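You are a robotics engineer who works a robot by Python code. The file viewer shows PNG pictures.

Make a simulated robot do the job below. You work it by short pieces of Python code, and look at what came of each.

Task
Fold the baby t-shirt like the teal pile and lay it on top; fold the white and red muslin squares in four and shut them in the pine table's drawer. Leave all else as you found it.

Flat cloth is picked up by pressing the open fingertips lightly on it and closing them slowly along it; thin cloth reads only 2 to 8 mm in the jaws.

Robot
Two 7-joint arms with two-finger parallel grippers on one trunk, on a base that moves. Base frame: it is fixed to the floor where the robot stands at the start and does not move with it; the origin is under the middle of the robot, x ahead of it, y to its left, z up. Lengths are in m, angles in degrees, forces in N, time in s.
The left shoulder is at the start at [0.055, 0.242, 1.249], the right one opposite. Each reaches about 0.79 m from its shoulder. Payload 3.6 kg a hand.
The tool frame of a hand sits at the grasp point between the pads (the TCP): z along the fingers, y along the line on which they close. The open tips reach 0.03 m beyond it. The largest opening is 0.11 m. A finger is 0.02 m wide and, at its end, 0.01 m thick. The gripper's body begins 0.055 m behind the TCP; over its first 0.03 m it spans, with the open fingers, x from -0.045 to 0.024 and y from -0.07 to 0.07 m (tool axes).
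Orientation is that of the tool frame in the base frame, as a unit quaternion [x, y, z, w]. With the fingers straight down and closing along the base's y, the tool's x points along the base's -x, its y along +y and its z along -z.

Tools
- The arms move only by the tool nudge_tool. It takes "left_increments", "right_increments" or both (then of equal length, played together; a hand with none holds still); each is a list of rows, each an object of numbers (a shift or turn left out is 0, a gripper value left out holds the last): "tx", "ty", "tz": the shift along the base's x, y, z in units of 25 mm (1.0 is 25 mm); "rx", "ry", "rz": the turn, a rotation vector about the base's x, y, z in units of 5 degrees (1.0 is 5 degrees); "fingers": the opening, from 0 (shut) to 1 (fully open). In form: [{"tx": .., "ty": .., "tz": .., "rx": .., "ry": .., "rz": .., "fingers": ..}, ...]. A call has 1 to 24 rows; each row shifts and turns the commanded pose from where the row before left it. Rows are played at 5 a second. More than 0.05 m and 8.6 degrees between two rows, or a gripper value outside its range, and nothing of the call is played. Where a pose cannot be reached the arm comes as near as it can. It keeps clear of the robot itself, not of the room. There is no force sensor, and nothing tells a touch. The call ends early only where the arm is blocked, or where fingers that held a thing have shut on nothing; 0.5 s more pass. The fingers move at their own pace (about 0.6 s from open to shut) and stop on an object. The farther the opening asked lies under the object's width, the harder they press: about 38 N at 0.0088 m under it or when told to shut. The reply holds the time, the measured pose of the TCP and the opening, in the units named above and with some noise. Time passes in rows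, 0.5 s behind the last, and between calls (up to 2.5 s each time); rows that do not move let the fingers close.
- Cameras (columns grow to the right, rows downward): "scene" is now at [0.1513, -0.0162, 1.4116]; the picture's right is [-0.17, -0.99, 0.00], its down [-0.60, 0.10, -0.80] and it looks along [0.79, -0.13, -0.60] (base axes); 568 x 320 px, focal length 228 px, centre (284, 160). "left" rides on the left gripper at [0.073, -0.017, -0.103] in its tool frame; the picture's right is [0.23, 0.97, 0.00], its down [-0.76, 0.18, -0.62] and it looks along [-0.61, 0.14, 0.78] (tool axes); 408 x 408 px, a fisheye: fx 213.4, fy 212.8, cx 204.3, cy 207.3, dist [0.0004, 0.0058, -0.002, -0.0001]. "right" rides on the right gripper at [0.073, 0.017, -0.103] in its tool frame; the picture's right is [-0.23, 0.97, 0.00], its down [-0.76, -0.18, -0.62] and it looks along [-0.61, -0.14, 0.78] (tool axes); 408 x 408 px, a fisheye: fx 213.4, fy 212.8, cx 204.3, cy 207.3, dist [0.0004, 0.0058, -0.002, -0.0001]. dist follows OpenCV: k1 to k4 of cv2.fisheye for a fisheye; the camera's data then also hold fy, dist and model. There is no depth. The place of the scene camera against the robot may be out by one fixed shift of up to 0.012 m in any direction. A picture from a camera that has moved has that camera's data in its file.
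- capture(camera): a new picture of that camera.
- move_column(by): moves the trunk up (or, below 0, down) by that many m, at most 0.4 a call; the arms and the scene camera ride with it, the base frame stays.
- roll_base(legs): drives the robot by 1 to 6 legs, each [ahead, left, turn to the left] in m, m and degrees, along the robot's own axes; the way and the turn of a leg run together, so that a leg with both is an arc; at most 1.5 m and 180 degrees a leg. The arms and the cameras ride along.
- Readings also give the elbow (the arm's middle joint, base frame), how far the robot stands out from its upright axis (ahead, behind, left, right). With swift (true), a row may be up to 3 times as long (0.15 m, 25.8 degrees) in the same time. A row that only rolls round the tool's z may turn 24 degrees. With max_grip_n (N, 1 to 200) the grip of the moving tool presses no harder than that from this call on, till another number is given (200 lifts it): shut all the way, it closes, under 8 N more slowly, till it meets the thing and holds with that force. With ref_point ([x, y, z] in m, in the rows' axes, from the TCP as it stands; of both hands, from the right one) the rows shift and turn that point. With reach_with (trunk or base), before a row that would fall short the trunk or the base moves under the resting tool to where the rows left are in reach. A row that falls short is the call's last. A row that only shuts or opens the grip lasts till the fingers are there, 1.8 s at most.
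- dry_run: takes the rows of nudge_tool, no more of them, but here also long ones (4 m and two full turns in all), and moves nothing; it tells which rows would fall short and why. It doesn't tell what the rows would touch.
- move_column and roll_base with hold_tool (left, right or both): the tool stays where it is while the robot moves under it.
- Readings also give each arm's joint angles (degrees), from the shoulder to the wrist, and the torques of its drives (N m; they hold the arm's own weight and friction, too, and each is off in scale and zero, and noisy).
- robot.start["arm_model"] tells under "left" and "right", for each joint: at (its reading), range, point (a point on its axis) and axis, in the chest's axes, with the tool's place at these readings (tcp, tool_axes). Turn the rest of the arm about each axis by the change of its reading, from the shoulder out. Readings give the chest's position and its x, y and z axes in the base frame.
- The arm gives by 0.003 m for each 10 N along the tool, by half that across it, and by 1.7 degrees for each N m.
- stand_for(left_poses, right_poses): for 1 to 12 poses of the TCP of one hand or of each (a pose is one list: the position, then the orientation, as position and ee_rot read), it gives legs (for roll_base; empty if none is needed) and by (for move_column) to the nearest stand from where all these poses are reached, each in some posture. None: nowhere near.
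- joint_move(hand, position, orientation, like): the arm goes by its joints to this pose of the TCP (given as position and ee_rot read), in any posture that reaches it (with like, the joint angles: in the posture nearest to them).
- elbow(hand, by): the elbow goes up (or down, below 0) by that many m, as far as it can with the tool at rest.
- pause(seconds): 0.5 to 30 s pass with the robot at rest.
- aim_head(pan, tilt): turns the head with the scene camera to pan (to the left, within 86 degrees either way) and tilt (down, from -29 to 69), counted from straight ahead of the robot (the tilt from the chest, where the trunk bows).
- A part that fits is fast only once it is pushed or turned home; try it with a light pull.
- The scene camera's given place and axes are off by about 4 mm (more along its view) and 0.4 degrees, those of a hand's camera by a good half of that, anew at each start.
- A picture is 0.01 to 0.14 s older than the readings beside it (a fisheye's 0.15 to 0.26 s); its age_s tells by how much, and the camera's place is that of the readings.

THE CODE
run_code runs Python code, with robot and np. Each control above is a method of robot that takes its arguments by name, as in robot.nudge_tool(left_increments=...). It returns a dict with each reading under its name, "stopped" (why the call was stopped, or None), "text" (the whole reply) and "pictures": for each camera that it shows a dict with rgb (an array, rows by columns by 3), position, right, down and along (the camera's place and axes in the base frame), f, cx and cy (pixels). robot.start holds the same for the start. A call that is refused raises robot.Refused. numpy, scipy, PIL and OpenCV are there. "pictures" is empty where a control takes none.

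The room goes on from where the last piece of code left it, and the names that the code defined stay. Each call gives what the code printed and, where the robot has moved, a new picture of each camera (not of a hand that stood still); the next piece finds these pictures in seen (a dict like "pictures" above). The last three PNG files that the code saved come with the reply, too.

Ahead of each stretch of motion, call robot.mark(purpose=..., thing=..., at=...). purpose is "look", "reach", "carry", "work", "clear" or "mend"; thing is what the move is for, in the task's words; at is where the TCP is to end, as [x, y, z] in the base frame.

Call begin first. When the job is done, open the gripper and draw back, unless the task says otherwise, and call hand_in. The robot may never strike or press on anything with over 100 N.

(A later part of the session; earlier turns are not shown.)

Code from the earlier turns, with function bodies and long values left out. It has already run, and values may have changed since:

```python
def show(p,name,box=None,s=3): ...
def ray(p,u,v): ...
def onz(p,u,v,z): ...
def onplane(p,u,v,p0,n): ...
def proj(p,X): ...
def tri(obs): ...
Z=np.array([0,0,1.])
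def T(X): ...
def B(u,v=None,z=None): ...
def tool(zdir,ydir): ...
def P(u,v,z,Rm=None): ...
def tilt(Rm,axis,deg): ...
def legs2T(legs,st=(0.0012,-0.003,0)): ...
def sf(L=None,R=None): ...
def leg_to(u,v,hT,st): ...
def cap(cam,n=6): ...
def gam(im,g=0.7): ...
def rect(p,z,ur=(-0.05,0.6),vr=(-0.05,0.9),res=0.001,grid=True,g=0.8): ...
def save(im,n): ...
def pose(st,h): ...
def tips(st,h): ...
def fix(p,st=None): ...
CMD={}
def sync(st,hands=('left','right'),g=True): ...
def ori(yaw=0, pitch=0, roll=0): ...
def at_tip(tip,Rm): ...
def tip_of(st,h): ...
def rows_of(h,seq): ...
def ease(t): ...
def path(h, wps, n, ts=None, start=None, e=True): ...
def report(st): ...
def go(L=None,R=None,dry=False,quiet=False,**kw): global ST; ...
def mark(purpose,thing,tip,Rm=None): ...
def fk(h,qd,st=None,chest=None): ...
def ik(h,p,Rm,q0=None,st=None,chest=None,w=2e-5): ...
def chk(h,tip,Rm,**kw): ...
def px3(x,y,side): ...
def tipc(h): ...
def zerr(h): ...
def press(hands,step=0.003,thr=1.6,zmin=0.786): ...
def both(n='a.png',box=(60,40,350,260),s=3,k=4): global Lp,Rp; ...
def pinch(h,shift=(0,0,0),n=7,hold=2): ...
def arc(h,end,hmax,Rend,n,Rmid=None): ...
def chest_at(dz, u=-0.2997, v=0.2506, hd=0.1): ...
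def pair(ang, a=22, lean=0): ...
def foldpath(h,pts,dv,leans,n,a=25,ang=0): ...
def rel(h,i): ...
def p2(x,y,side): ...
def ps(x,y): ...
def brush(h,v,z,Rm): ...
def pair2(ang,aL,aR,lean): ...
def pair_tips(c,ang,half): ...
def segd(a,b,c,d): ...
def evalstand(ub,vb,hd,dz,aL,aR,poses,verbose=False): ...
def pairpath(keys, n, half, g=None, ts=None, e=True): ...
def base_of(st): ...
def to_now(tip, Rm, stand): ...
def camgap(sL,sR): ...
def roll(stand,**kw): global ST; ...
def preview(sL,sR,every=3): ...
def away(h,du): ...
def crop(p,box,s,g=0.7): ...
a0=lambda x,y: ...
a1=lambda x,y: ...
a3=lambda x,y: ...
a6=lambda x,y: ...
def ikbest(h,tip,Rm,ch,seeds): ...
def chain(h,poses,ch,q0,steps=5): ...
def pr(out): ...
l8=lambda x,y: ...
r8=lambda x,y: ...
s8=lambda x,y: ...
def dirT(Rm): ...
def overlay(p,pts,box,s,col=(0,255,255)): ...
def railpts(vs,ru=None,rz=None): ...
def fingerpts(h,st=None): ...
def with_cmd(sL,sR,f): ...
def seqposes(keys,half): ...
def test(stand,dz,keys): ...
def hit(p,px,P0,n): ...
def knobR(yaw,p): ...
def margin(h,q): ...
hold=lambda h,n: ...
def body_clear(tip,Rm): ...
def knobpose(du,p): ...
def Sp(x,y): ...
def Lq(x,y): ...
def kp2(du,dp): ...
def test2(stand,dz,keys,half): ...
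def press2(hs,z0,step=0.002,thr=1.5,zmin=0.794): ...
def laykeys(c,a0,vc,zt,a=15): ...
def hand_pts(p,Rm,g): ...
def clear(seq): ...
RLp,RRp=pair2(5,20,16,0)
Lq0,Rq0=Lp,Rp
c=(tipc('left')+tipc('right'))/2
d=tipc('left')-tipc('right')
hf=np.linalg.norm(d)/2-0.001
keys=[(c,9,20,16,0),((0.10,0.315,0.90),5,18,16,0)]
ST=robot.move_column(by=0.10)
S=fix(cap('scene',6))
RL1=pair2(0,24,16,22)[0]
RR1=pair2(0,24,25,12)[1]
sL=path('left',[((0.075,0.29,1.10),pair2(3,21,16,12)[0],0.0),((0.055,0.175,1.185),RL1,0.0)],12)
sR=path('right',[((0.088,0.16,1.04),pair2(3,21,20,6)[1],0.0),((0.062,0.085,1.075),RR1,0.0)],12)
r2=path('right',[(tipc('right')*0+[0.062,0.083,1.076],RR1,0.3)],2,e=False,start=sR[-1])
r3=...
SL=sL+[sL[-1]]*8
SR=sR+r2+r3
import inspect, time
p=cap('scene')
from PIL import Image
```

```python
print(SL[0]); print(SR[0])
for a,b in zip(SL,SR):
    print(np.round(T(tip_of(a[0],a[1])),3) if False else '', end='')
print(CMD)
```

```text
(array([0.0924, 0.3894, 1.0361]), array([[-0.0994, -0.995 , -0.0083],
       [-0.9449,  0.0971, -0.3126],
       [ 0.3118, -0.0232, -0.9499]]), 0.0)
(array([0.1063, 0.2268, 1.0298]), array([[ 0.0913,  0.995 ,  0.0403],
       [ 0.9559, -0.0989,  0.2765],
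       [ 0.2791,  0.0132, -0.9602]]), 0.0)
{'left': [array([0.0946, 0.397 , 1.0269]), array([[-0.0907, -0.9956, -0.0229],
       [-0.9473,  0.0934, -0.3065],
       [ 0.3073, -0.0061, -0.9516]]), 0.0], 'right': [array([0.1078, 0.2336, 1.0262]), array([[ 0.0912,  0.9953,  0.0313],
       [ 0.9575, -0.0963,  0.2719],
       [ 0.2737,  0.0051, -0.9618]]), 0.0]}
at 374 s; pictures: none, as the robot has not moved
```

```python
sync(ST,g=False)
print(tipc('left'),tipc('right'), camgap(SL,SR))
mark('mend','red muslin square',(0.055,0.175,1.185),SL[-1][1])
go(SL,SR)
```

```text
[0.0956 0.3878 0.9984] [0.1072 0.2418 0.9973] [0.09 0.09 0.09 0.09 0.1  0.11 0.11 0.12 0.12 0.13 0.13 0.13 0.13 0.13 0.13 0.14 0.15 0.18 0.2  0.21]
left tip [0.0536 0.1754 1.186 ] err [-1.2199  0.5054  0.9893] ang 0.4 gap 0.0022 elbow [-0.1624  0.4975  1.2709]
    q [126.8, 6.1, -82.7, 65.8, -105.1, 92.6, -58.5] tau [16.61, 2.28, 5.64, -2.19, -0.09, -0.39, -0.05]
right tip [ 0.0388 -0.0407  1.0516] err [-0.9763 -0.7628  1.6271] ang 0.4 gap 0.0406 elbow [-0.2349 -0.2066  1.2229]
    q [126.6, 48.9, -104.7, 80.6, -100.0, 106.8, -93.3] tau [14.66, -3.04, 6.99, -2.34, 0.17, 0.14, -0.13]
t 378.3 chest [-0.462   0.2507  1.1362] stopped: None
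at 378 s; pictures: scene, right, left
```

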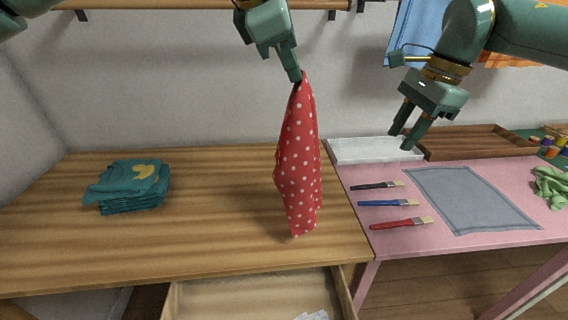

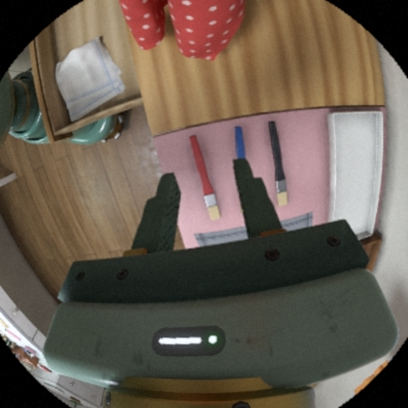

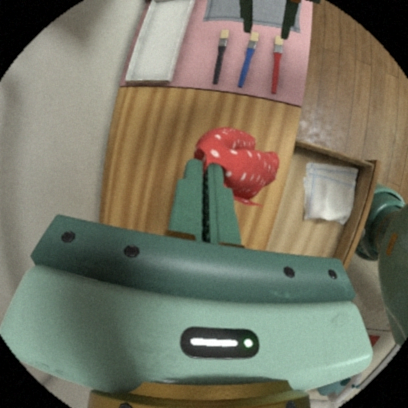

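```python
Sp=cap('scene',8); Lp=cap('left',6); Rp=cap('right',6)
a=Image.fromarray(gam(Sp['rgb'])).crop((240,50,360,260)).resize((480,840),Image.BICUBIC)
b=Image.fromarray(gam(Lp['rgb'])).crop((170,100,300,230)).resize((650,650),Image.BICUBIC)
c=Image.fromarray(gam(Rp['rgb'])).crop((110,0,260,70)).resize((650,300),Image.BICUBIC)
im=Image.new('RGB',(1130,950)); im.paste(a,(0,0)); im.paste(b,(480,0)); im.paste(c,(480,650)); im.save('a.png')
```

```text
at 382 s; pictures: a.png
```

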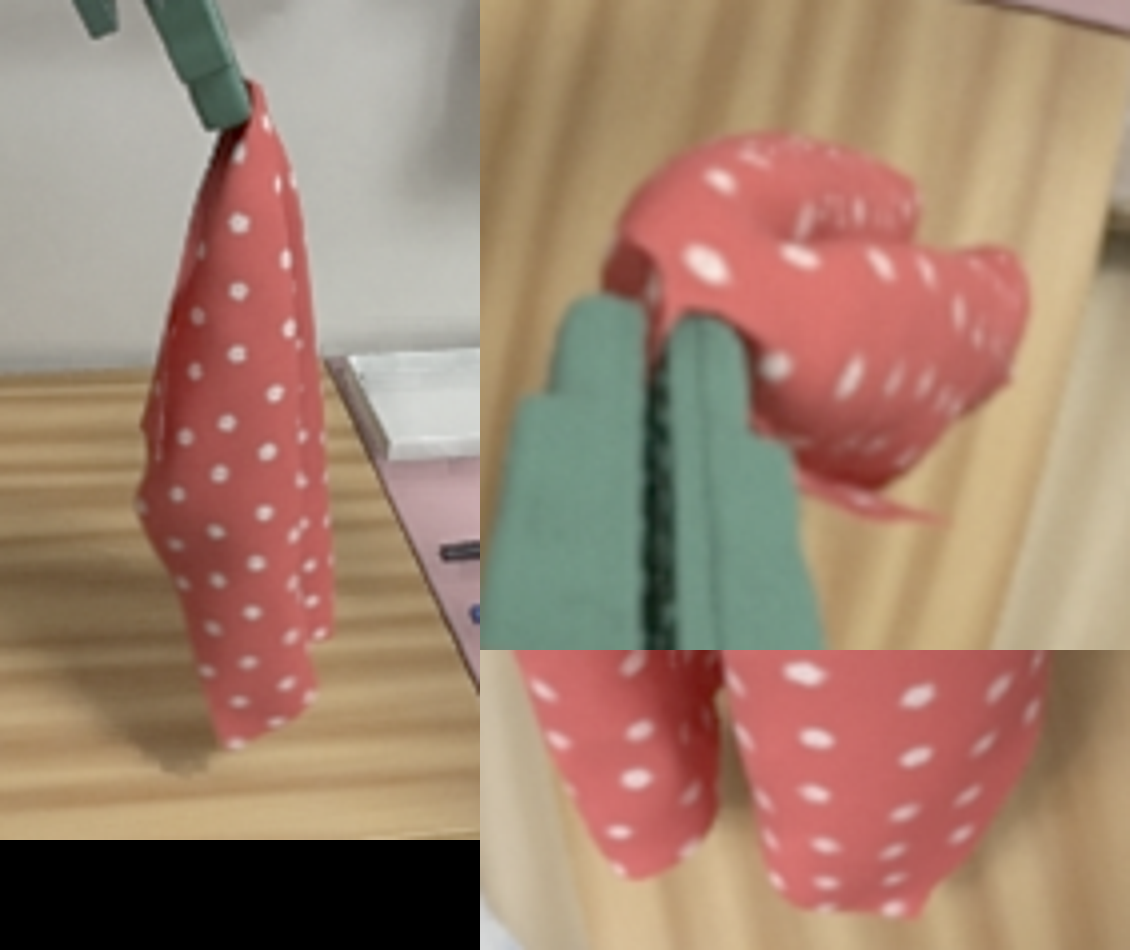

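```python
sync(ST,g=False)
RL,RR=pair2(0,20,14,0)
SL=path('left',[((0.07,0.185,1.16),None,None),((0.08,0.255,1.09),None,None),((0.08,0.355,0.99),RL,None),((0.08,0.445,0.895),RL,None),((0.08,0.475,0.855),RL,None)],22)
SR=hold('right',8)+path('right',[((0.06,0.02,1.0),RR,None),((0.075,0.085,0.92),RR,0.41)],14)
print(camgap(SL,SR)); go(SL,SR,dry=True)
```

```text
[0.21 0.2  0.2  0.2  0.21 0.22 0.24 0.25 0.26 0.27 0.28 0.29 0.3  0.3  0.31 0.32 0.32 0.32 0.33 0.33 0.33 0.33]
dry: every row is in reach | max step [(27, np.float64(4.3)), (17, np.float64(0.8))]
at 382 s; pictures: scene
```

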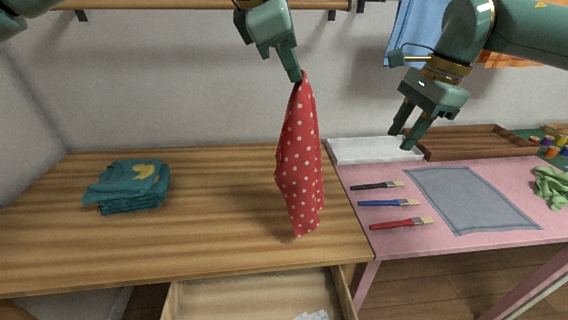

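```python
mark('mend','red muslin square',(0.08,0.475,0.855),RL)
go(SL,SR)
Sp=cap('scene',8); both('a.png',box=(60,0,350,260),s=2)
a=Image.fromarray(gam(Sp['rgb'])).crop((160,150,340,270)).resize((1080,720),Image.BICUBIC); a.save('s.png')
```

```text
left tip [0.0795 0.4752 0.8552] err [-0.3191  0.0789  0.2092] ang 0.4 gap 0.0022 elbow [-0.1823  0.6648  1.1061]
    q [95.9, 38.5, -94.1, 67.9, -98.1, 86.1, -89.9] tau [17.51, 1.22, 6.3, 0.32, 0.24, 0.06, 0.02]
right tip [0.075  0.0865 0.9199] err [ 0.0019  1.5067 -0.1089] ang 0.2 gap 0.0435 elbow [-0.1637 -0.1303  1.1581]
    q [107.6, 31.8, -100.7, 72.9, -98.5, 90.1, -78.3] tau [16.41, 0.57, 7.55, -0.57, 0.17, -0.05, -0.13]
t 387.0 chest [-0.462   0.251   1.1362] stopped: None
at 387 s; pictures: scene, right, left, a.png, s.png
```

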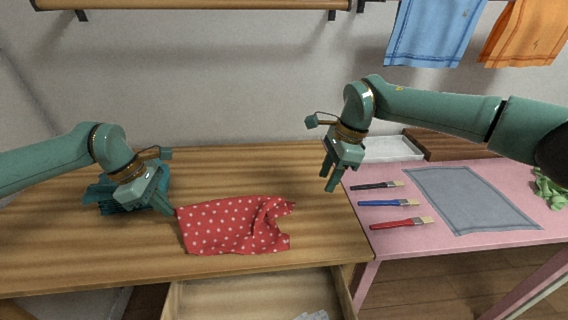

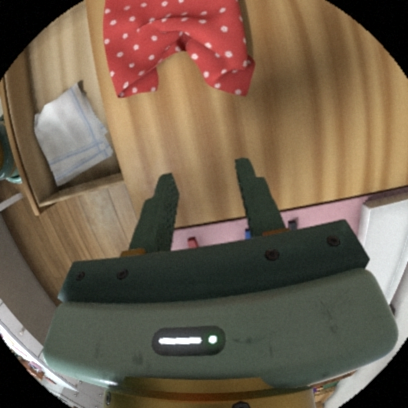

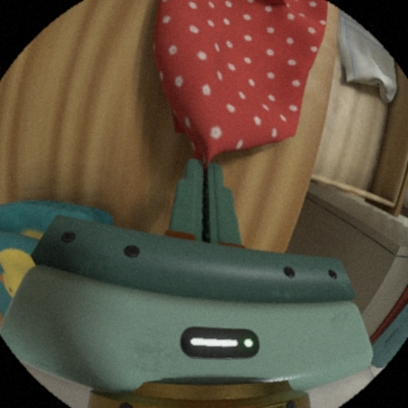

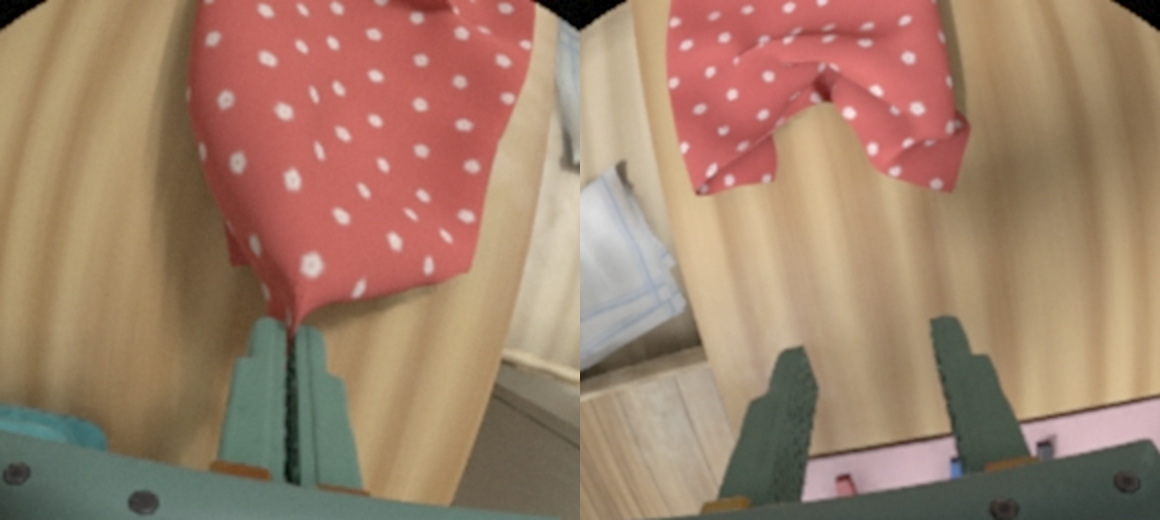

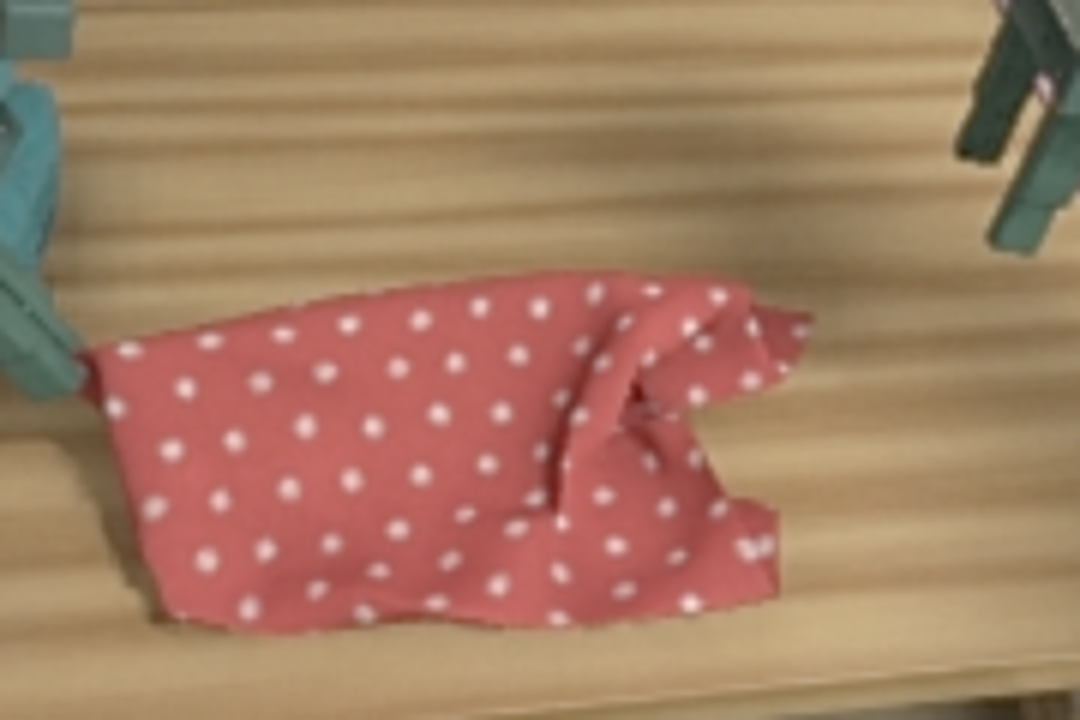

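```python
Rp=cap('right',10)
Image.fromarray(gam(Rp['rgb'])).crop((100,0,270,105)).resize((1360,840),Image.BICUBIC).save('a.png')
r1=rect(Rp,0.808,(-0.04,0.2),(0.12,0.36),0.0003); r2=rect(Sp,0.808,(-0.04,0.2),(0.12,0.36),0.0003)
save(np.hstack([np.array(r1),np.array(r2)]),'b.png')
```

```text
at 387 s; pictures: a.png, b.png
```

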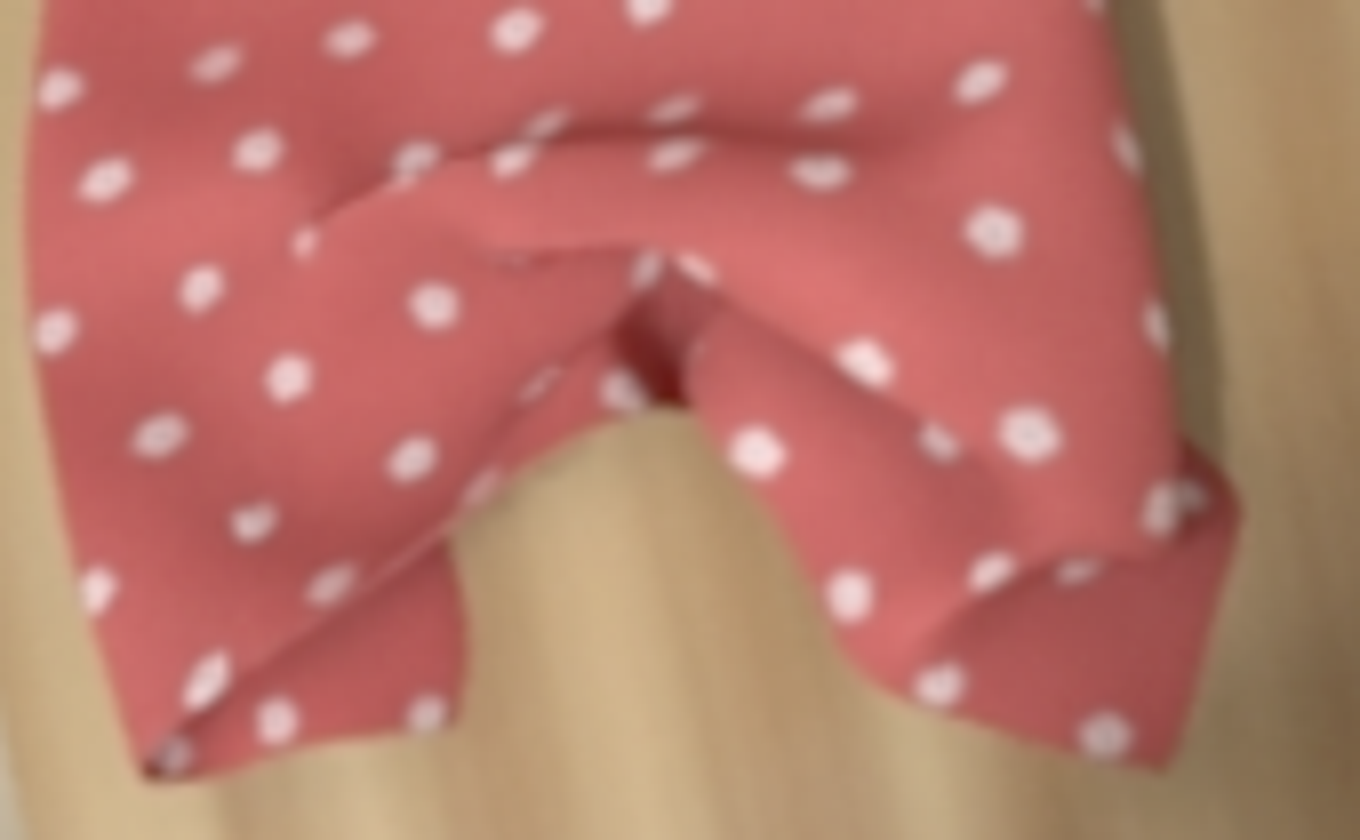

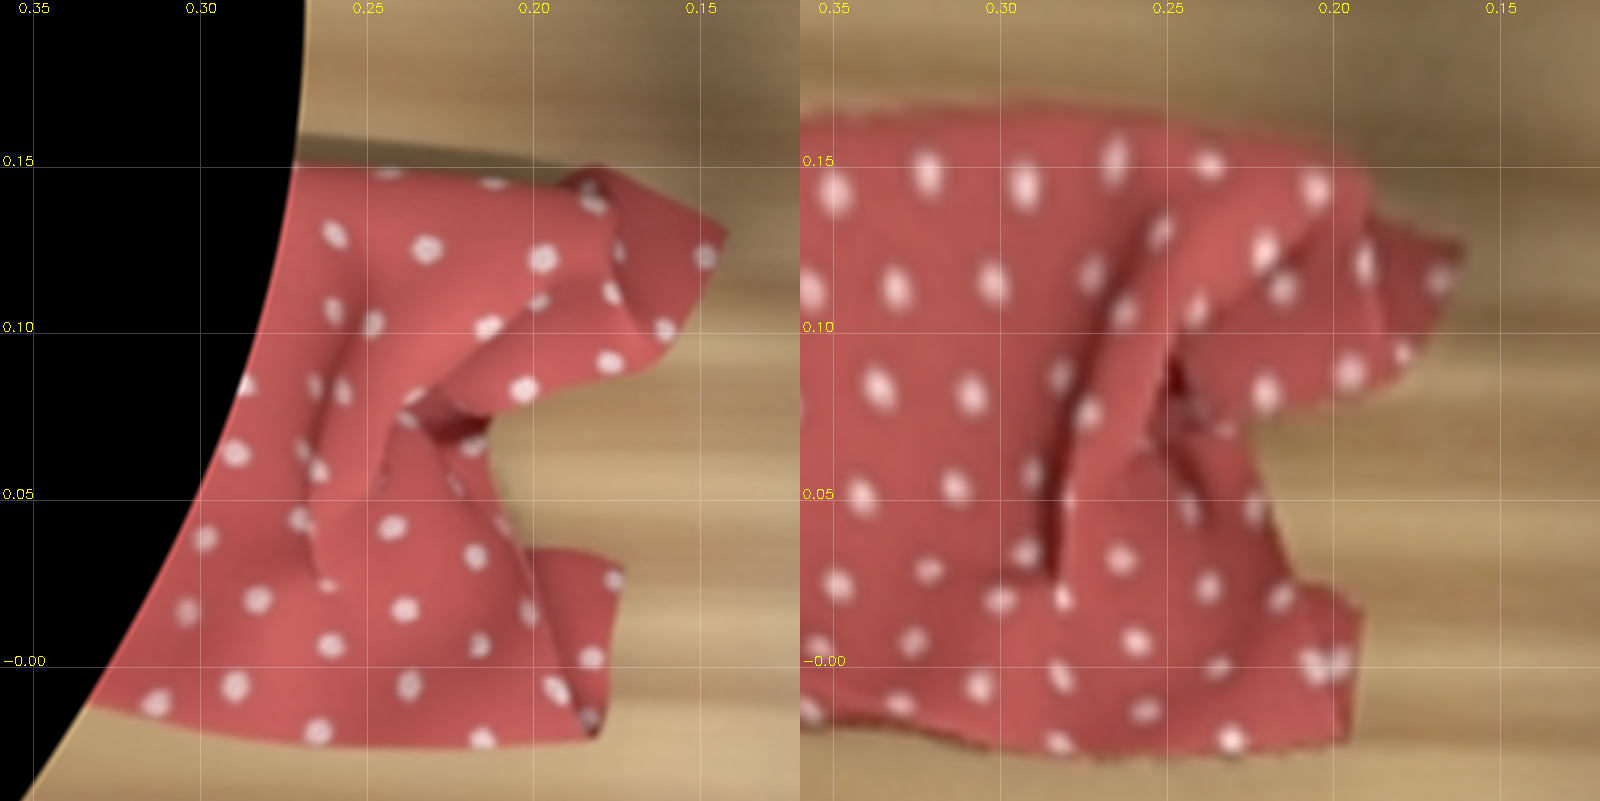

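```python
Lp=cap('left',10); Sp=cap('scene',12)
a=Image.fromarray(gam(Lp['rgb'])).crop((145,0,335,175)).resize((950,875),Image.BICUBIC); a.save('a.png')
a=Image.fromarray(gam(Sp['rgb'])).crop((165,185,305,265)).resize((1400,800),Image.BICUBIC); a.save('s.png')
def Lx(x,y): return (Lp,60+x/2,y/2)
def Sx(x,y): return (Sp,160+x/6,150+y/6)
for n,l,s in [('a',(311,265),(128,350)),('b',(292,180),(210,341)),('c',(283,110),(283,334)),('d',(267,58),(349,324)),('f',(341,216),(185,388)),('g',(319,150),(260,382)),('p',(360,288),(116,407)),('k',(394,241),(171,449)),('q',(428,265),(154,507)),('l',(363,190),(234,440)),('r',(411,215),(220,499)),('w',(446,236),(207,560)),('x',(467,216),(249,608))]:
    print(n,tri([Lx(*l),Sx(*s)]))
```

```text
a (array([1.1163, 0.2894, 0.8694]), [5.966423409492178, 1.7230569005217427])
b (array([1.1221, 0.2598, 0.8604]), [5.26172363117439, 1.5531191637269104])
c (array([1.1252, 0.2314, 0.8536]), [5.057402722343225, 1.5523780196058128])
d (array([1.1314, 0.2049, 0.8457]), [4.40905088198631, 1.4256508491292401])
f (array([1.1042, 0.2706, 0.8537]), [5.078869774694015, 1.6247923664219226])
g (array([1.1107, 0.2431, 0.8421]), [4.884834657104158, 1.6261283000030584])
p (array([1.0973, 0.2961, 0.8574]), [4.873557549221102, 1.5962326808363594])
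k (array([1.0813, 0.2773, 0.8443]), [4.726384268057096, 1.6944455113718675])
q (array([1.0623, 0.2851, 0.8342]), [4.494253245809732, 1.7971805995530636])
l (array([1.0909, 0.2557, 0.8314]), [4.546130060437436, 1.665795331693085])
r (array([1.0674, 0.2627, 0.8243]), [3.9232758665775322, 1.580326012029599])
w (array([1.0461, 0.2692, 0.8155]), [3.7523643977970282, 1.6708492884383837])
x (array([1.0287, 0.2556, 0.8029]), [3.6191125721951765, 1.7567728140593248])
at 387 s; pictures: a.png, s.png
```

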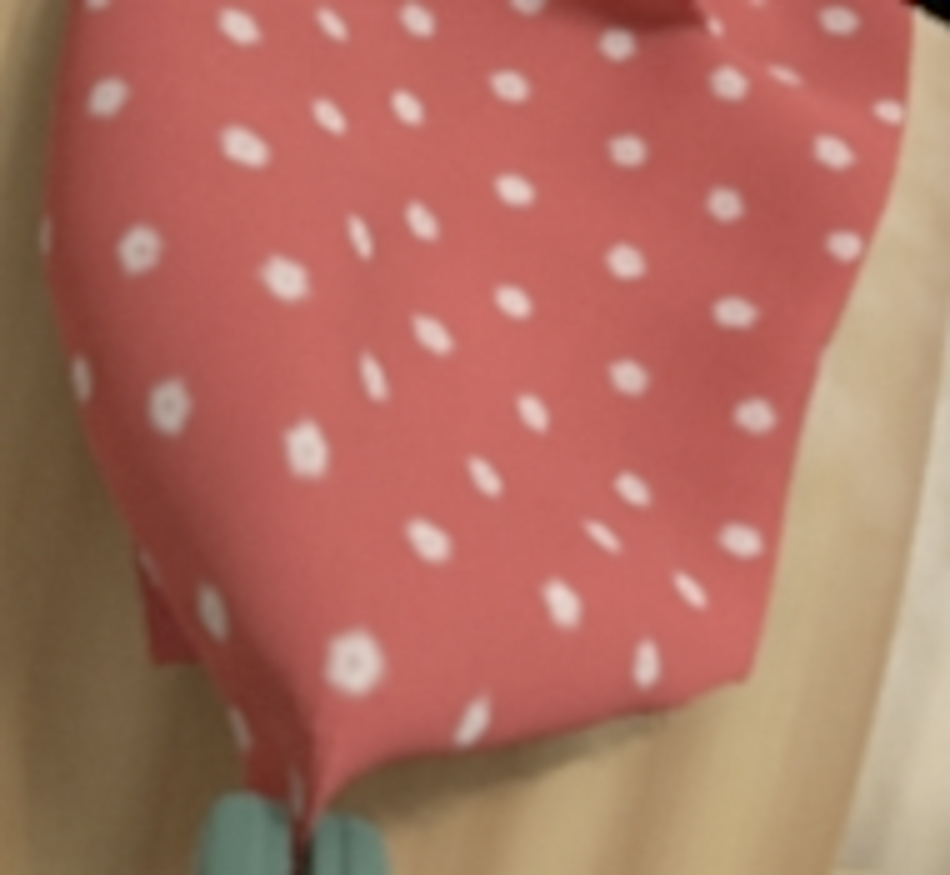

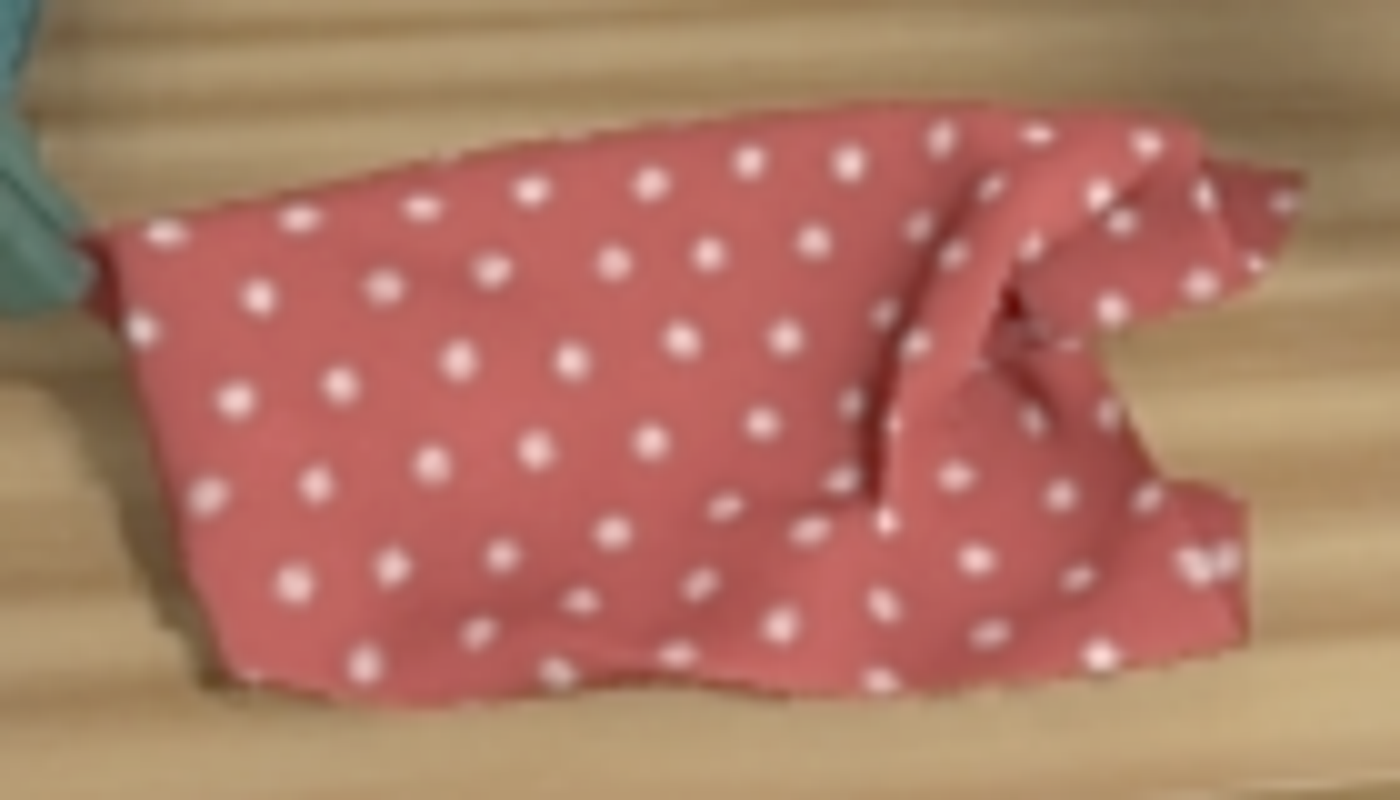

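```python
import os,glob
print(sorted([(round(time.time()-os.path.getmtime(f)),f) for f in glob.glob('*.png')]))
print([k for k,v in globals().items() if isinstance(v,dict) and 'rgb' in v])
```

```text
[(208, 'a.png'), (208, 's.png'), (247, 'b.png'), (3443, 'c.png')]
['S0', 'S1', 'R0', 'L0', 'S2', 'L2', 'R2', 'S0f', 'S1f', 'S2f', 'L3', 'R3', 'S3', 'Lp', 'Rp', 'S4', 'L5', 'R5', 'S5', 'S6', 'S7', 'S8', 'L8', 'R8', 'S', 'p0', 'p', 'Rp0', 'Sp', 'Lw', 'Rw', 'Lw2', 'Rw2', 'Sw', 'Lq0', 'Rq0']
at 387 s; pictures: none, as the robot has not moved
```

```python
ims=[]
for k in ['S0','S3','S4','S5','S6','S7','S8','Sw']:
    ims.append(np.array(Image.fromarray(globals()[k]['rgb']).resize((568,320))))
save(np.vstack([np.hstack(ims[:2]),np.hstack(ims[2:4]),np.hstack(ims[4:6]),np.hstack(ims[6:8])]),'a.png')
ims=[globals()[k]['rgb'] for k in ['Lq0','Rq0','L5','R5','L8','R8']]
save(np.vstack([np.hstack(ims[:3]),np.hstack(ims[3:])]),'b.png')
```

```text
at 387 s; pictures: a.png, b.png
```

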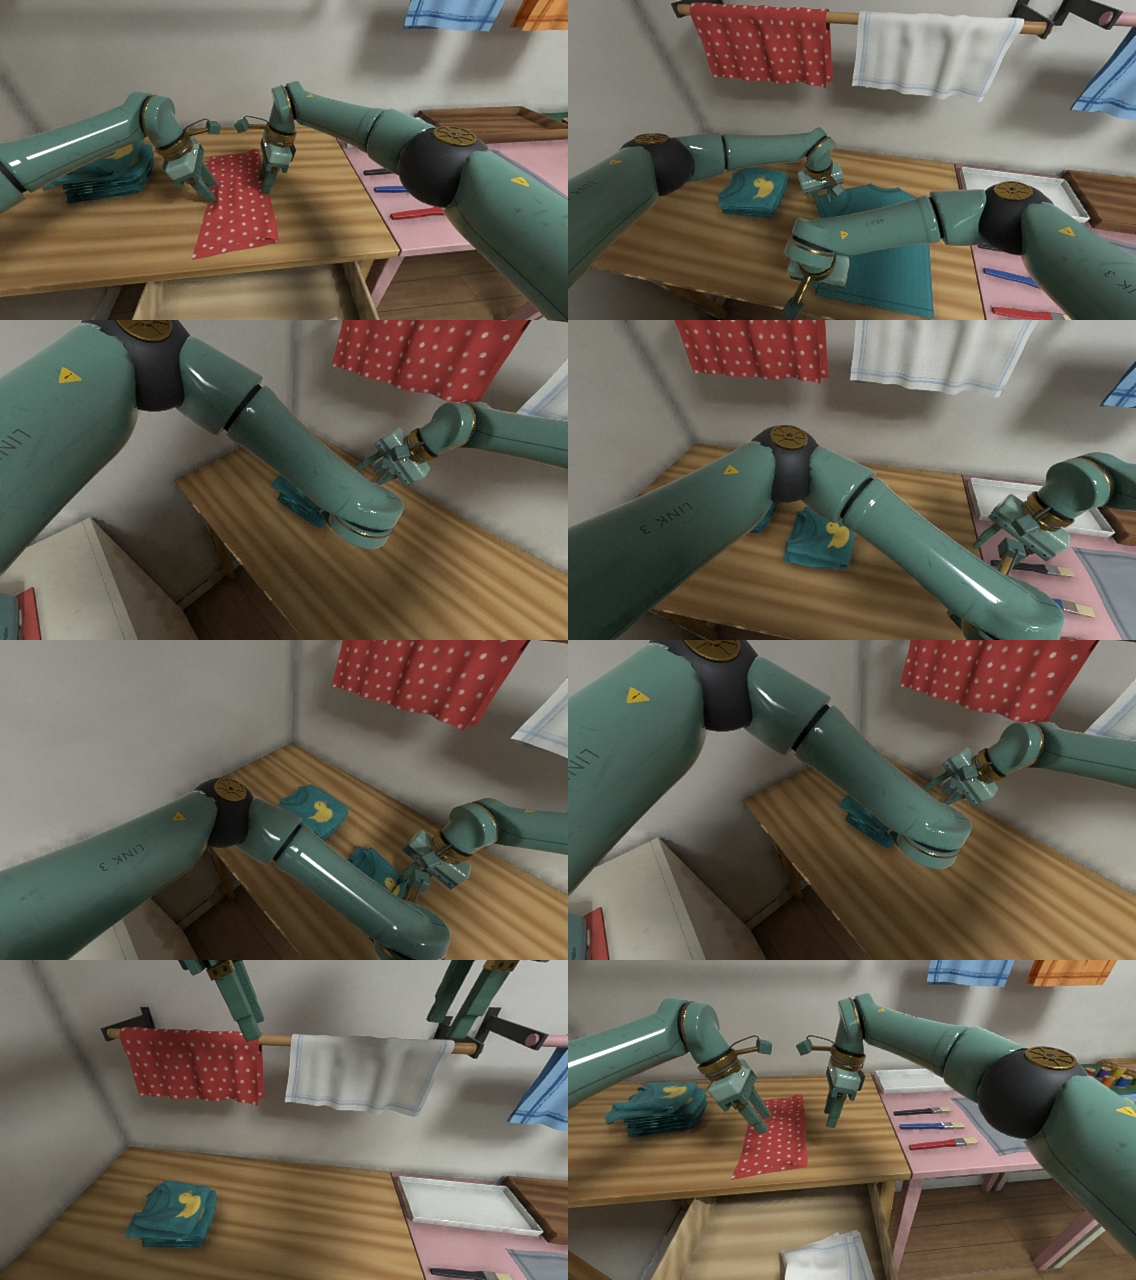

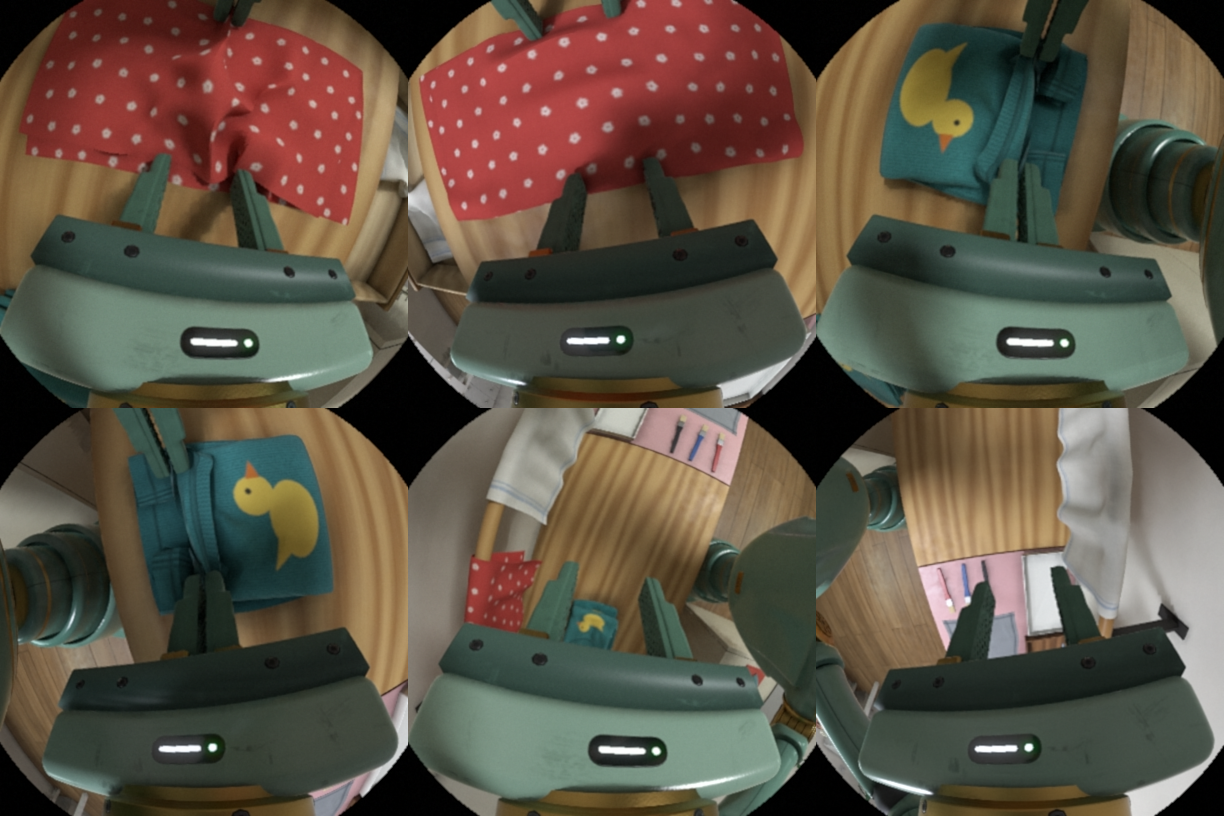

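View /tmp/c.png

```text
The path /tmp/c.png does not exist. Please provide a valid path.
```

```python
r1=rect(Rq0,0.804,(-0.05,0.36),(0.15,0.45),0.0004)
save(r1,'a.png')
```

```text
at 387 s; pictures: a.png
```

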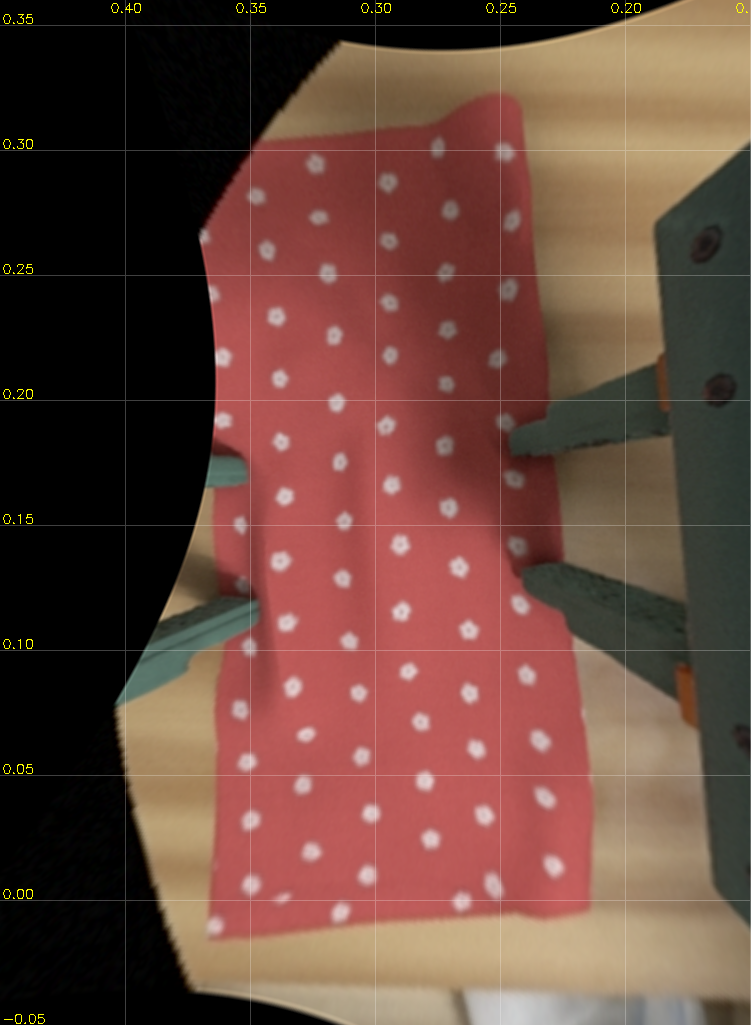

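```python
sync(ST,g=False)
RRc=pair2(0,20,8,0)[1]; RRc=tilt(RRc,Z,15)
print(dirT(RRc) if True else '')
SR=path('right',[((0.058,0.16,0.885),RRc,0.36),((0.054,0.205,0.85),RRc,0.33)],8)
go(None,SR,dry=True)
mark('mend','red muslin square',(0.054,0.205,0.85),RRc)
go(None,SR)
Rp0=Rp; Rp=cap('right',10)
Image.fromarray(gam(Rp['rgb'])).crop((100,50,310,230)).resize((1260,1080),Image.BICUBIC).save('a.png')
```

```text
[-0.036   0.1344 -0.9903]
dry: every row is in reach | max step [(23, np.float64(4.2))]
left tip [0.0798 0.4751 0.8554] err [ 0.3133 -0.0431  0.2   ] ang 0.0 gap 0.0022 elbow [-0.1823  0.6638  1.1057]
    q [95.9, 38.5, -94.1, 67.7, -98.1, 86.2, -89.9] tau [17.11, 1.05, 6.01, -0.25, 0.29, -0.03, 0.03]
right tip [0.054  0.2048 0.8505] err [-0.0508 -0.3203  0.492 ] ang 0.2 gap 0.0378 elbow [-0.1323 -0.0329  1.1279]
    q [101.7, 12.9, -103.7, 66.4, -102.7, 86.4, -79.0] tau [17.25, 0.94, 6.82, -0.88, 0.16, -0.02, -0.09]
t 389.1 chest [-0.4621  0.2511  1.1362] stopped: None
at 389 s; pictures: scene, right, a.png
```

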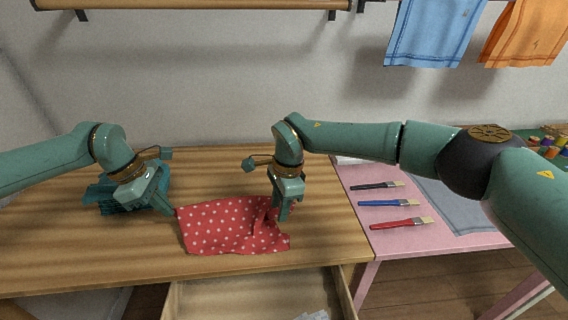

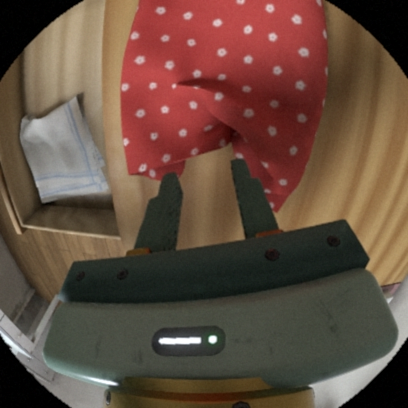

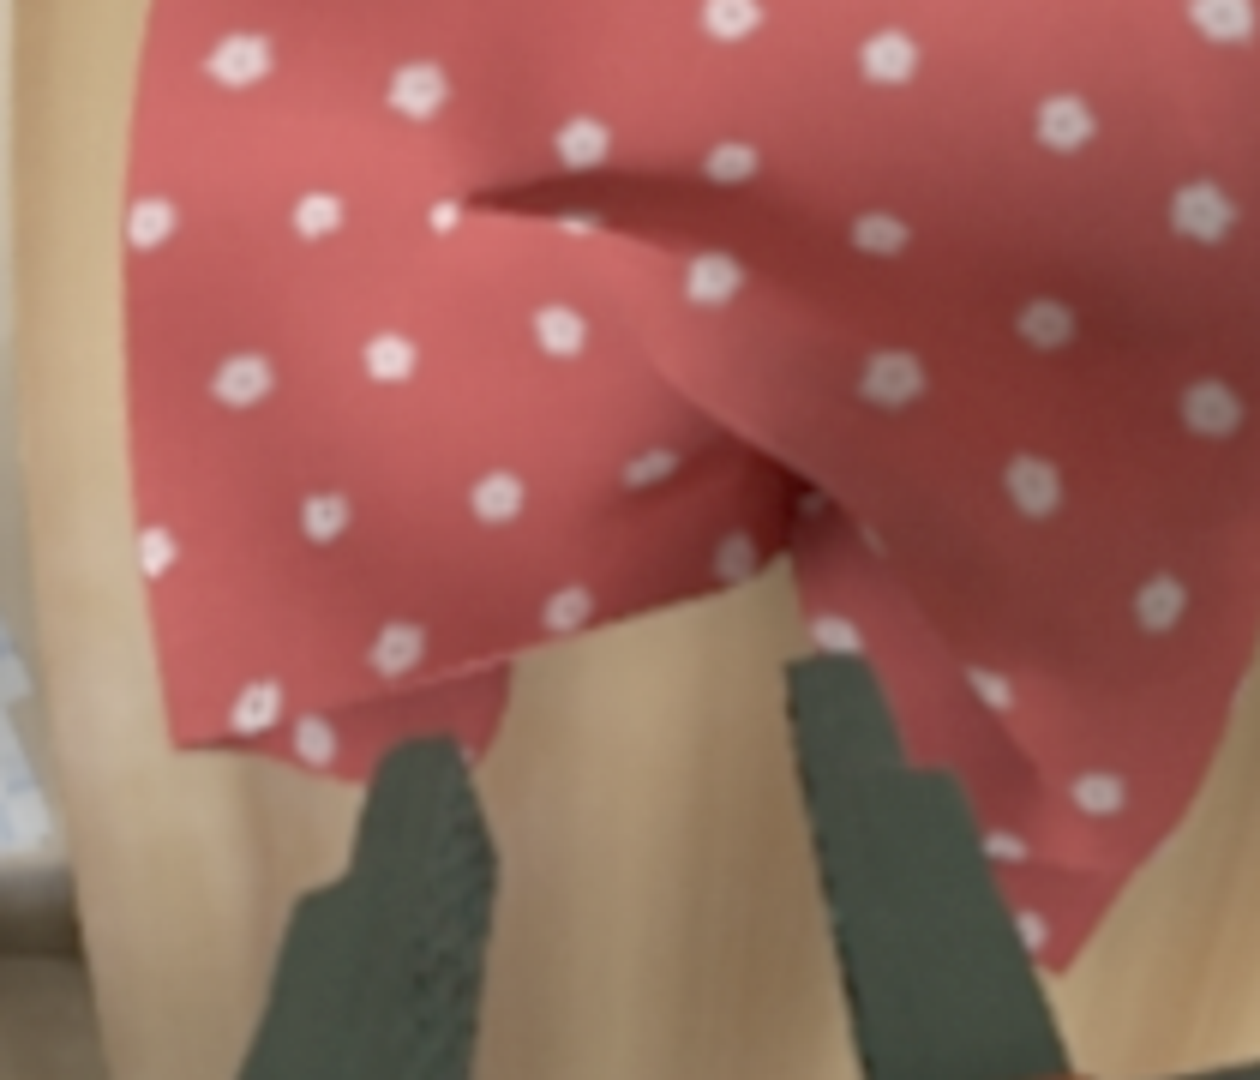

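```python
def A0(x,y): return (Rp0,100+x/8,y/8)
def A1(x,y): return (Rp,100+x/6,50+y/6)
for n,a,b in [('d2',(277,720),(314,740)),('d4',(208,680),(256,708)),('d5',(330,585),(397,648)),('d6',(483,487),(567,608)),('d7',(625,390),(735,558)),('d10',(757,452),(835,635)),('r2a',(413,458),(497,496)),('r2b',(540,385),(650,467)),('r3',(435,306),(560,330)),('ridge',(675,155),(890,378)),('ridge2',(512,160),(713,278)),('ridge3',(820,172),(1032,487)),('lip',(865,362),(872,538)),('r2f',(938,441),(990,690)),('c4',(1168,772),(1060,977))]:
    X,e=tri([A0(*a),A1(*b)]); print(n,np.round(T(X),4),np.round(e,1))
```

```text
d2 [0.0014 0.1835 0.8011] [0.4 0.6]
d4 [-0.0055  0.1921  0.8091] [0.3 0.4]
d5 [0.0168 0.2012 0.806 ] [0.7 0.9]
d6 [0.0434 0.2086 0.8072] [0.4 0.6]
d7 [0.0677 0.2177 0.8081] [0.6 0.8]
d10 [0.0843 0.2045 0.8009] [0.8 1. ]
r2a [0.0307 0.2226 0.7915] [0.5 0.7]
r2b [0.0541 0.2282 0.7932] [1.  1.4]
r3 [0.0398 0.2494 0.7903] [0.7 0.9]
ridge [0.0845 0.2475 0.8262] [1.  1.4]
ridge2 [0.0614 0.2587 0.8176] [1.1 1.6]
ridge3 [0.1029 0.2359 0.8331] [1.  1.4]
lip [0.0976 0.2189 0.7861] [4.4 5.6]
r2f [0.11   0.1988 0.8049] [0.2 0.2]
c4 [0.1342 0.1419 0.7975] [0.9 1. ]
at 389 s; pictures: none, as the robot has not moved
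```

```python
for x,y in [(660,370),(730,425),(800,470),(872,538)]:
    print(np.round(T(onz(*A1(x,y),0.822)),3),end=' ')
print()
RRc=tilt(pair2(0,20,3,0)[1],Z,19)
z0={'right':zerr('right')}; print(z0)
SR=path('right',[((0.051,0.208,0.824),RRc,0.27),((0.051,0.2155,0.811),RRc,0.27),((0.052,0.216,0.8045),RRc,0.34)],7)+[]
SR+= [SR[-1]]
mark('mend','red muslin square',(0.052,0.216,0.80),RRc)
go(None,SR)
Rp=cap('right',8); Sp=cap('scene',8)
a=Image.fromarray(gam(Rp['rgb'])).crop((130,90,290,220)).resize((800,650),Image.BICUBIC)
b=Image.fromarray(gam(Sp['rgb'])).crop((245,190,315,255)).resize((700,650),Image.BICUBIC)
save(np.hstack([np.array(a),np.array(b)]),'a.png'); print(zerr('right'))
```

```text
[0.056 0.246 0.822] [0.066 0.239 0.822] [0.075 0.234 0.822] [0.086 0.225 0.822] 
{'right': np.float64(0.4919579377529182)}
left tip [0.0799 0.4751 0.8553] err [ 0.3317 -0.1414  0.1   ] ang 0.1 gap 0.0022 elbow [-0.1823  0.6638  1.1057]
    q [95.9, 38.5, -94.1, 67.7, -98.1, 86.2, -89.9] tau [17.05, 1.42, 5.97, -0.28, 0.34, -0.02, -0.03]
right tip [0.0522 0.2151 0.8048] err [ 0.2256 -1.0721  0.2411] ang 0.4 gap 0.0378 elbow [-0.1307 -0.0031  1.1071]
    q [98.1, 7.4, -107.3, 61.5, -105.6, 84.2, -80.4] tau [17.43, 0.42, 6.44, -0.74, 0.02, 0.1, -0.19]
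t 390.8 chest [-0.462   0.251   1.1362] stopped: None
0.24111395736281516
at 391 s; pictures: scene, right, a.png
```

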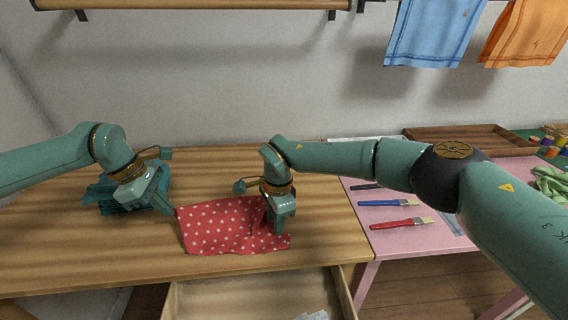

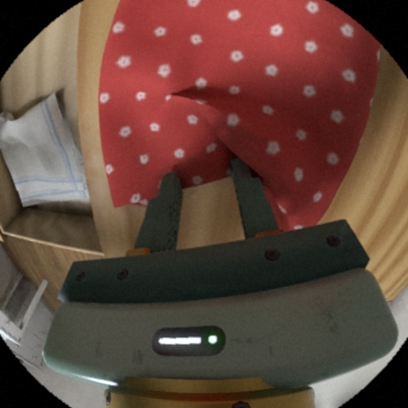

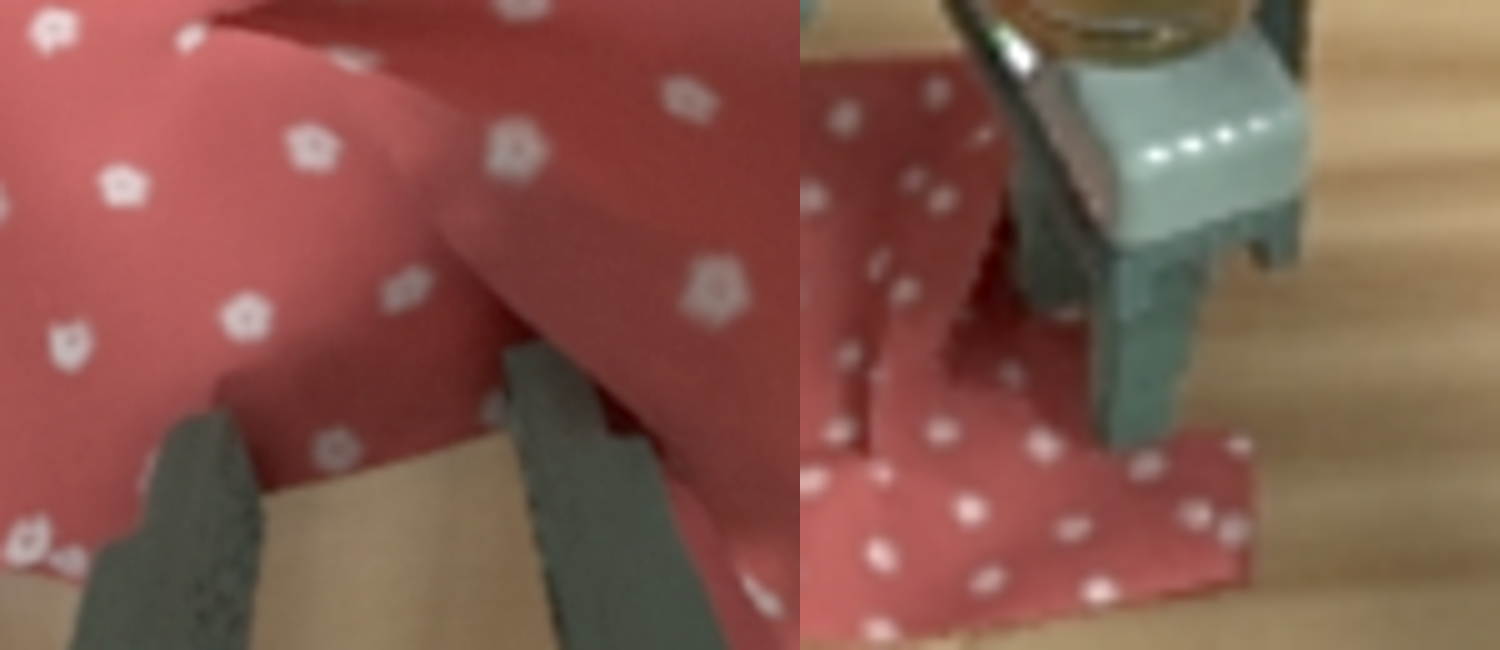

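```python
z0={'right':0.3}
SR=path('right',[((0.0555,0.2175,0.804),None,None),((0.056,0.2177,0.801),None,None)],3)
go(None,SR,quiet=True); print(zerr('right'))
if zerr('right')-0.3<1.5: press2(['right'],z0,step=0.0015,thr=1.5,zmin=0.796)
print(tipc('right'),zerr('right'))
go(None,pinch('right',n=9))
Rp=cap('right',8); Sp=cap('scene',8)
a=Image.fromarray(gam(Rp['rgb'])).crop((130,90,290,220)).resize((800,650),Image.BICUBIC)
b=Image.fromarray(gam(Sp['rgb'])).crop((245,190,315,255)).resize((700,650),Image.BICUBIC)
save(np.hstack([np.array(a),np.array(b)]),'a.png'); print(zerr('right'))
```

```text
0.34111395736280414
[('right', 0.7995, 0.0, [17.57, -0.38, 5.51, -1.27])]
[('right', 0.798, 1.2, [15.83, -0.3, 5.49, -1.19])]
[('right', 0.7965, 2.6, [14.89, -0.65, 4.85, -1.46])]
[0.056  0.2177 0.7965] 2.941113957362629
left tip [0.0794 0.4751 0.8556] err [-0.0799 -0.1167  0.4   ] ang 0.0 gap 0.0022 elbow [-0.1823  0.6638  1.1057]
    q [95.9, 38.5, -94.1, 67.7, -98.1, 86.2, -89.9] tau [17.42, 0.99, 6.16, 0.06, 0.29, -0.05, -0.03]
right tip [0.0563 0.2171 0.7994] err [ 0.4096 -0.6665  2.9411] ang 0.3 gap 0.0 elbow [-0.1312  0.0049  1.1019]
    q [97.3, 5.9, -107.5, 58.5, -105.3, 84.2, -81.8] tau [14.9, -0.12, 4.55, -1.32, 0.16, 0.03, -0.19]
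t 402.1 chest [-0.4624  0.2511  1.1363] stopped: None
2.941113957362629
at 402 s; pictures: scene, right, a.png
```

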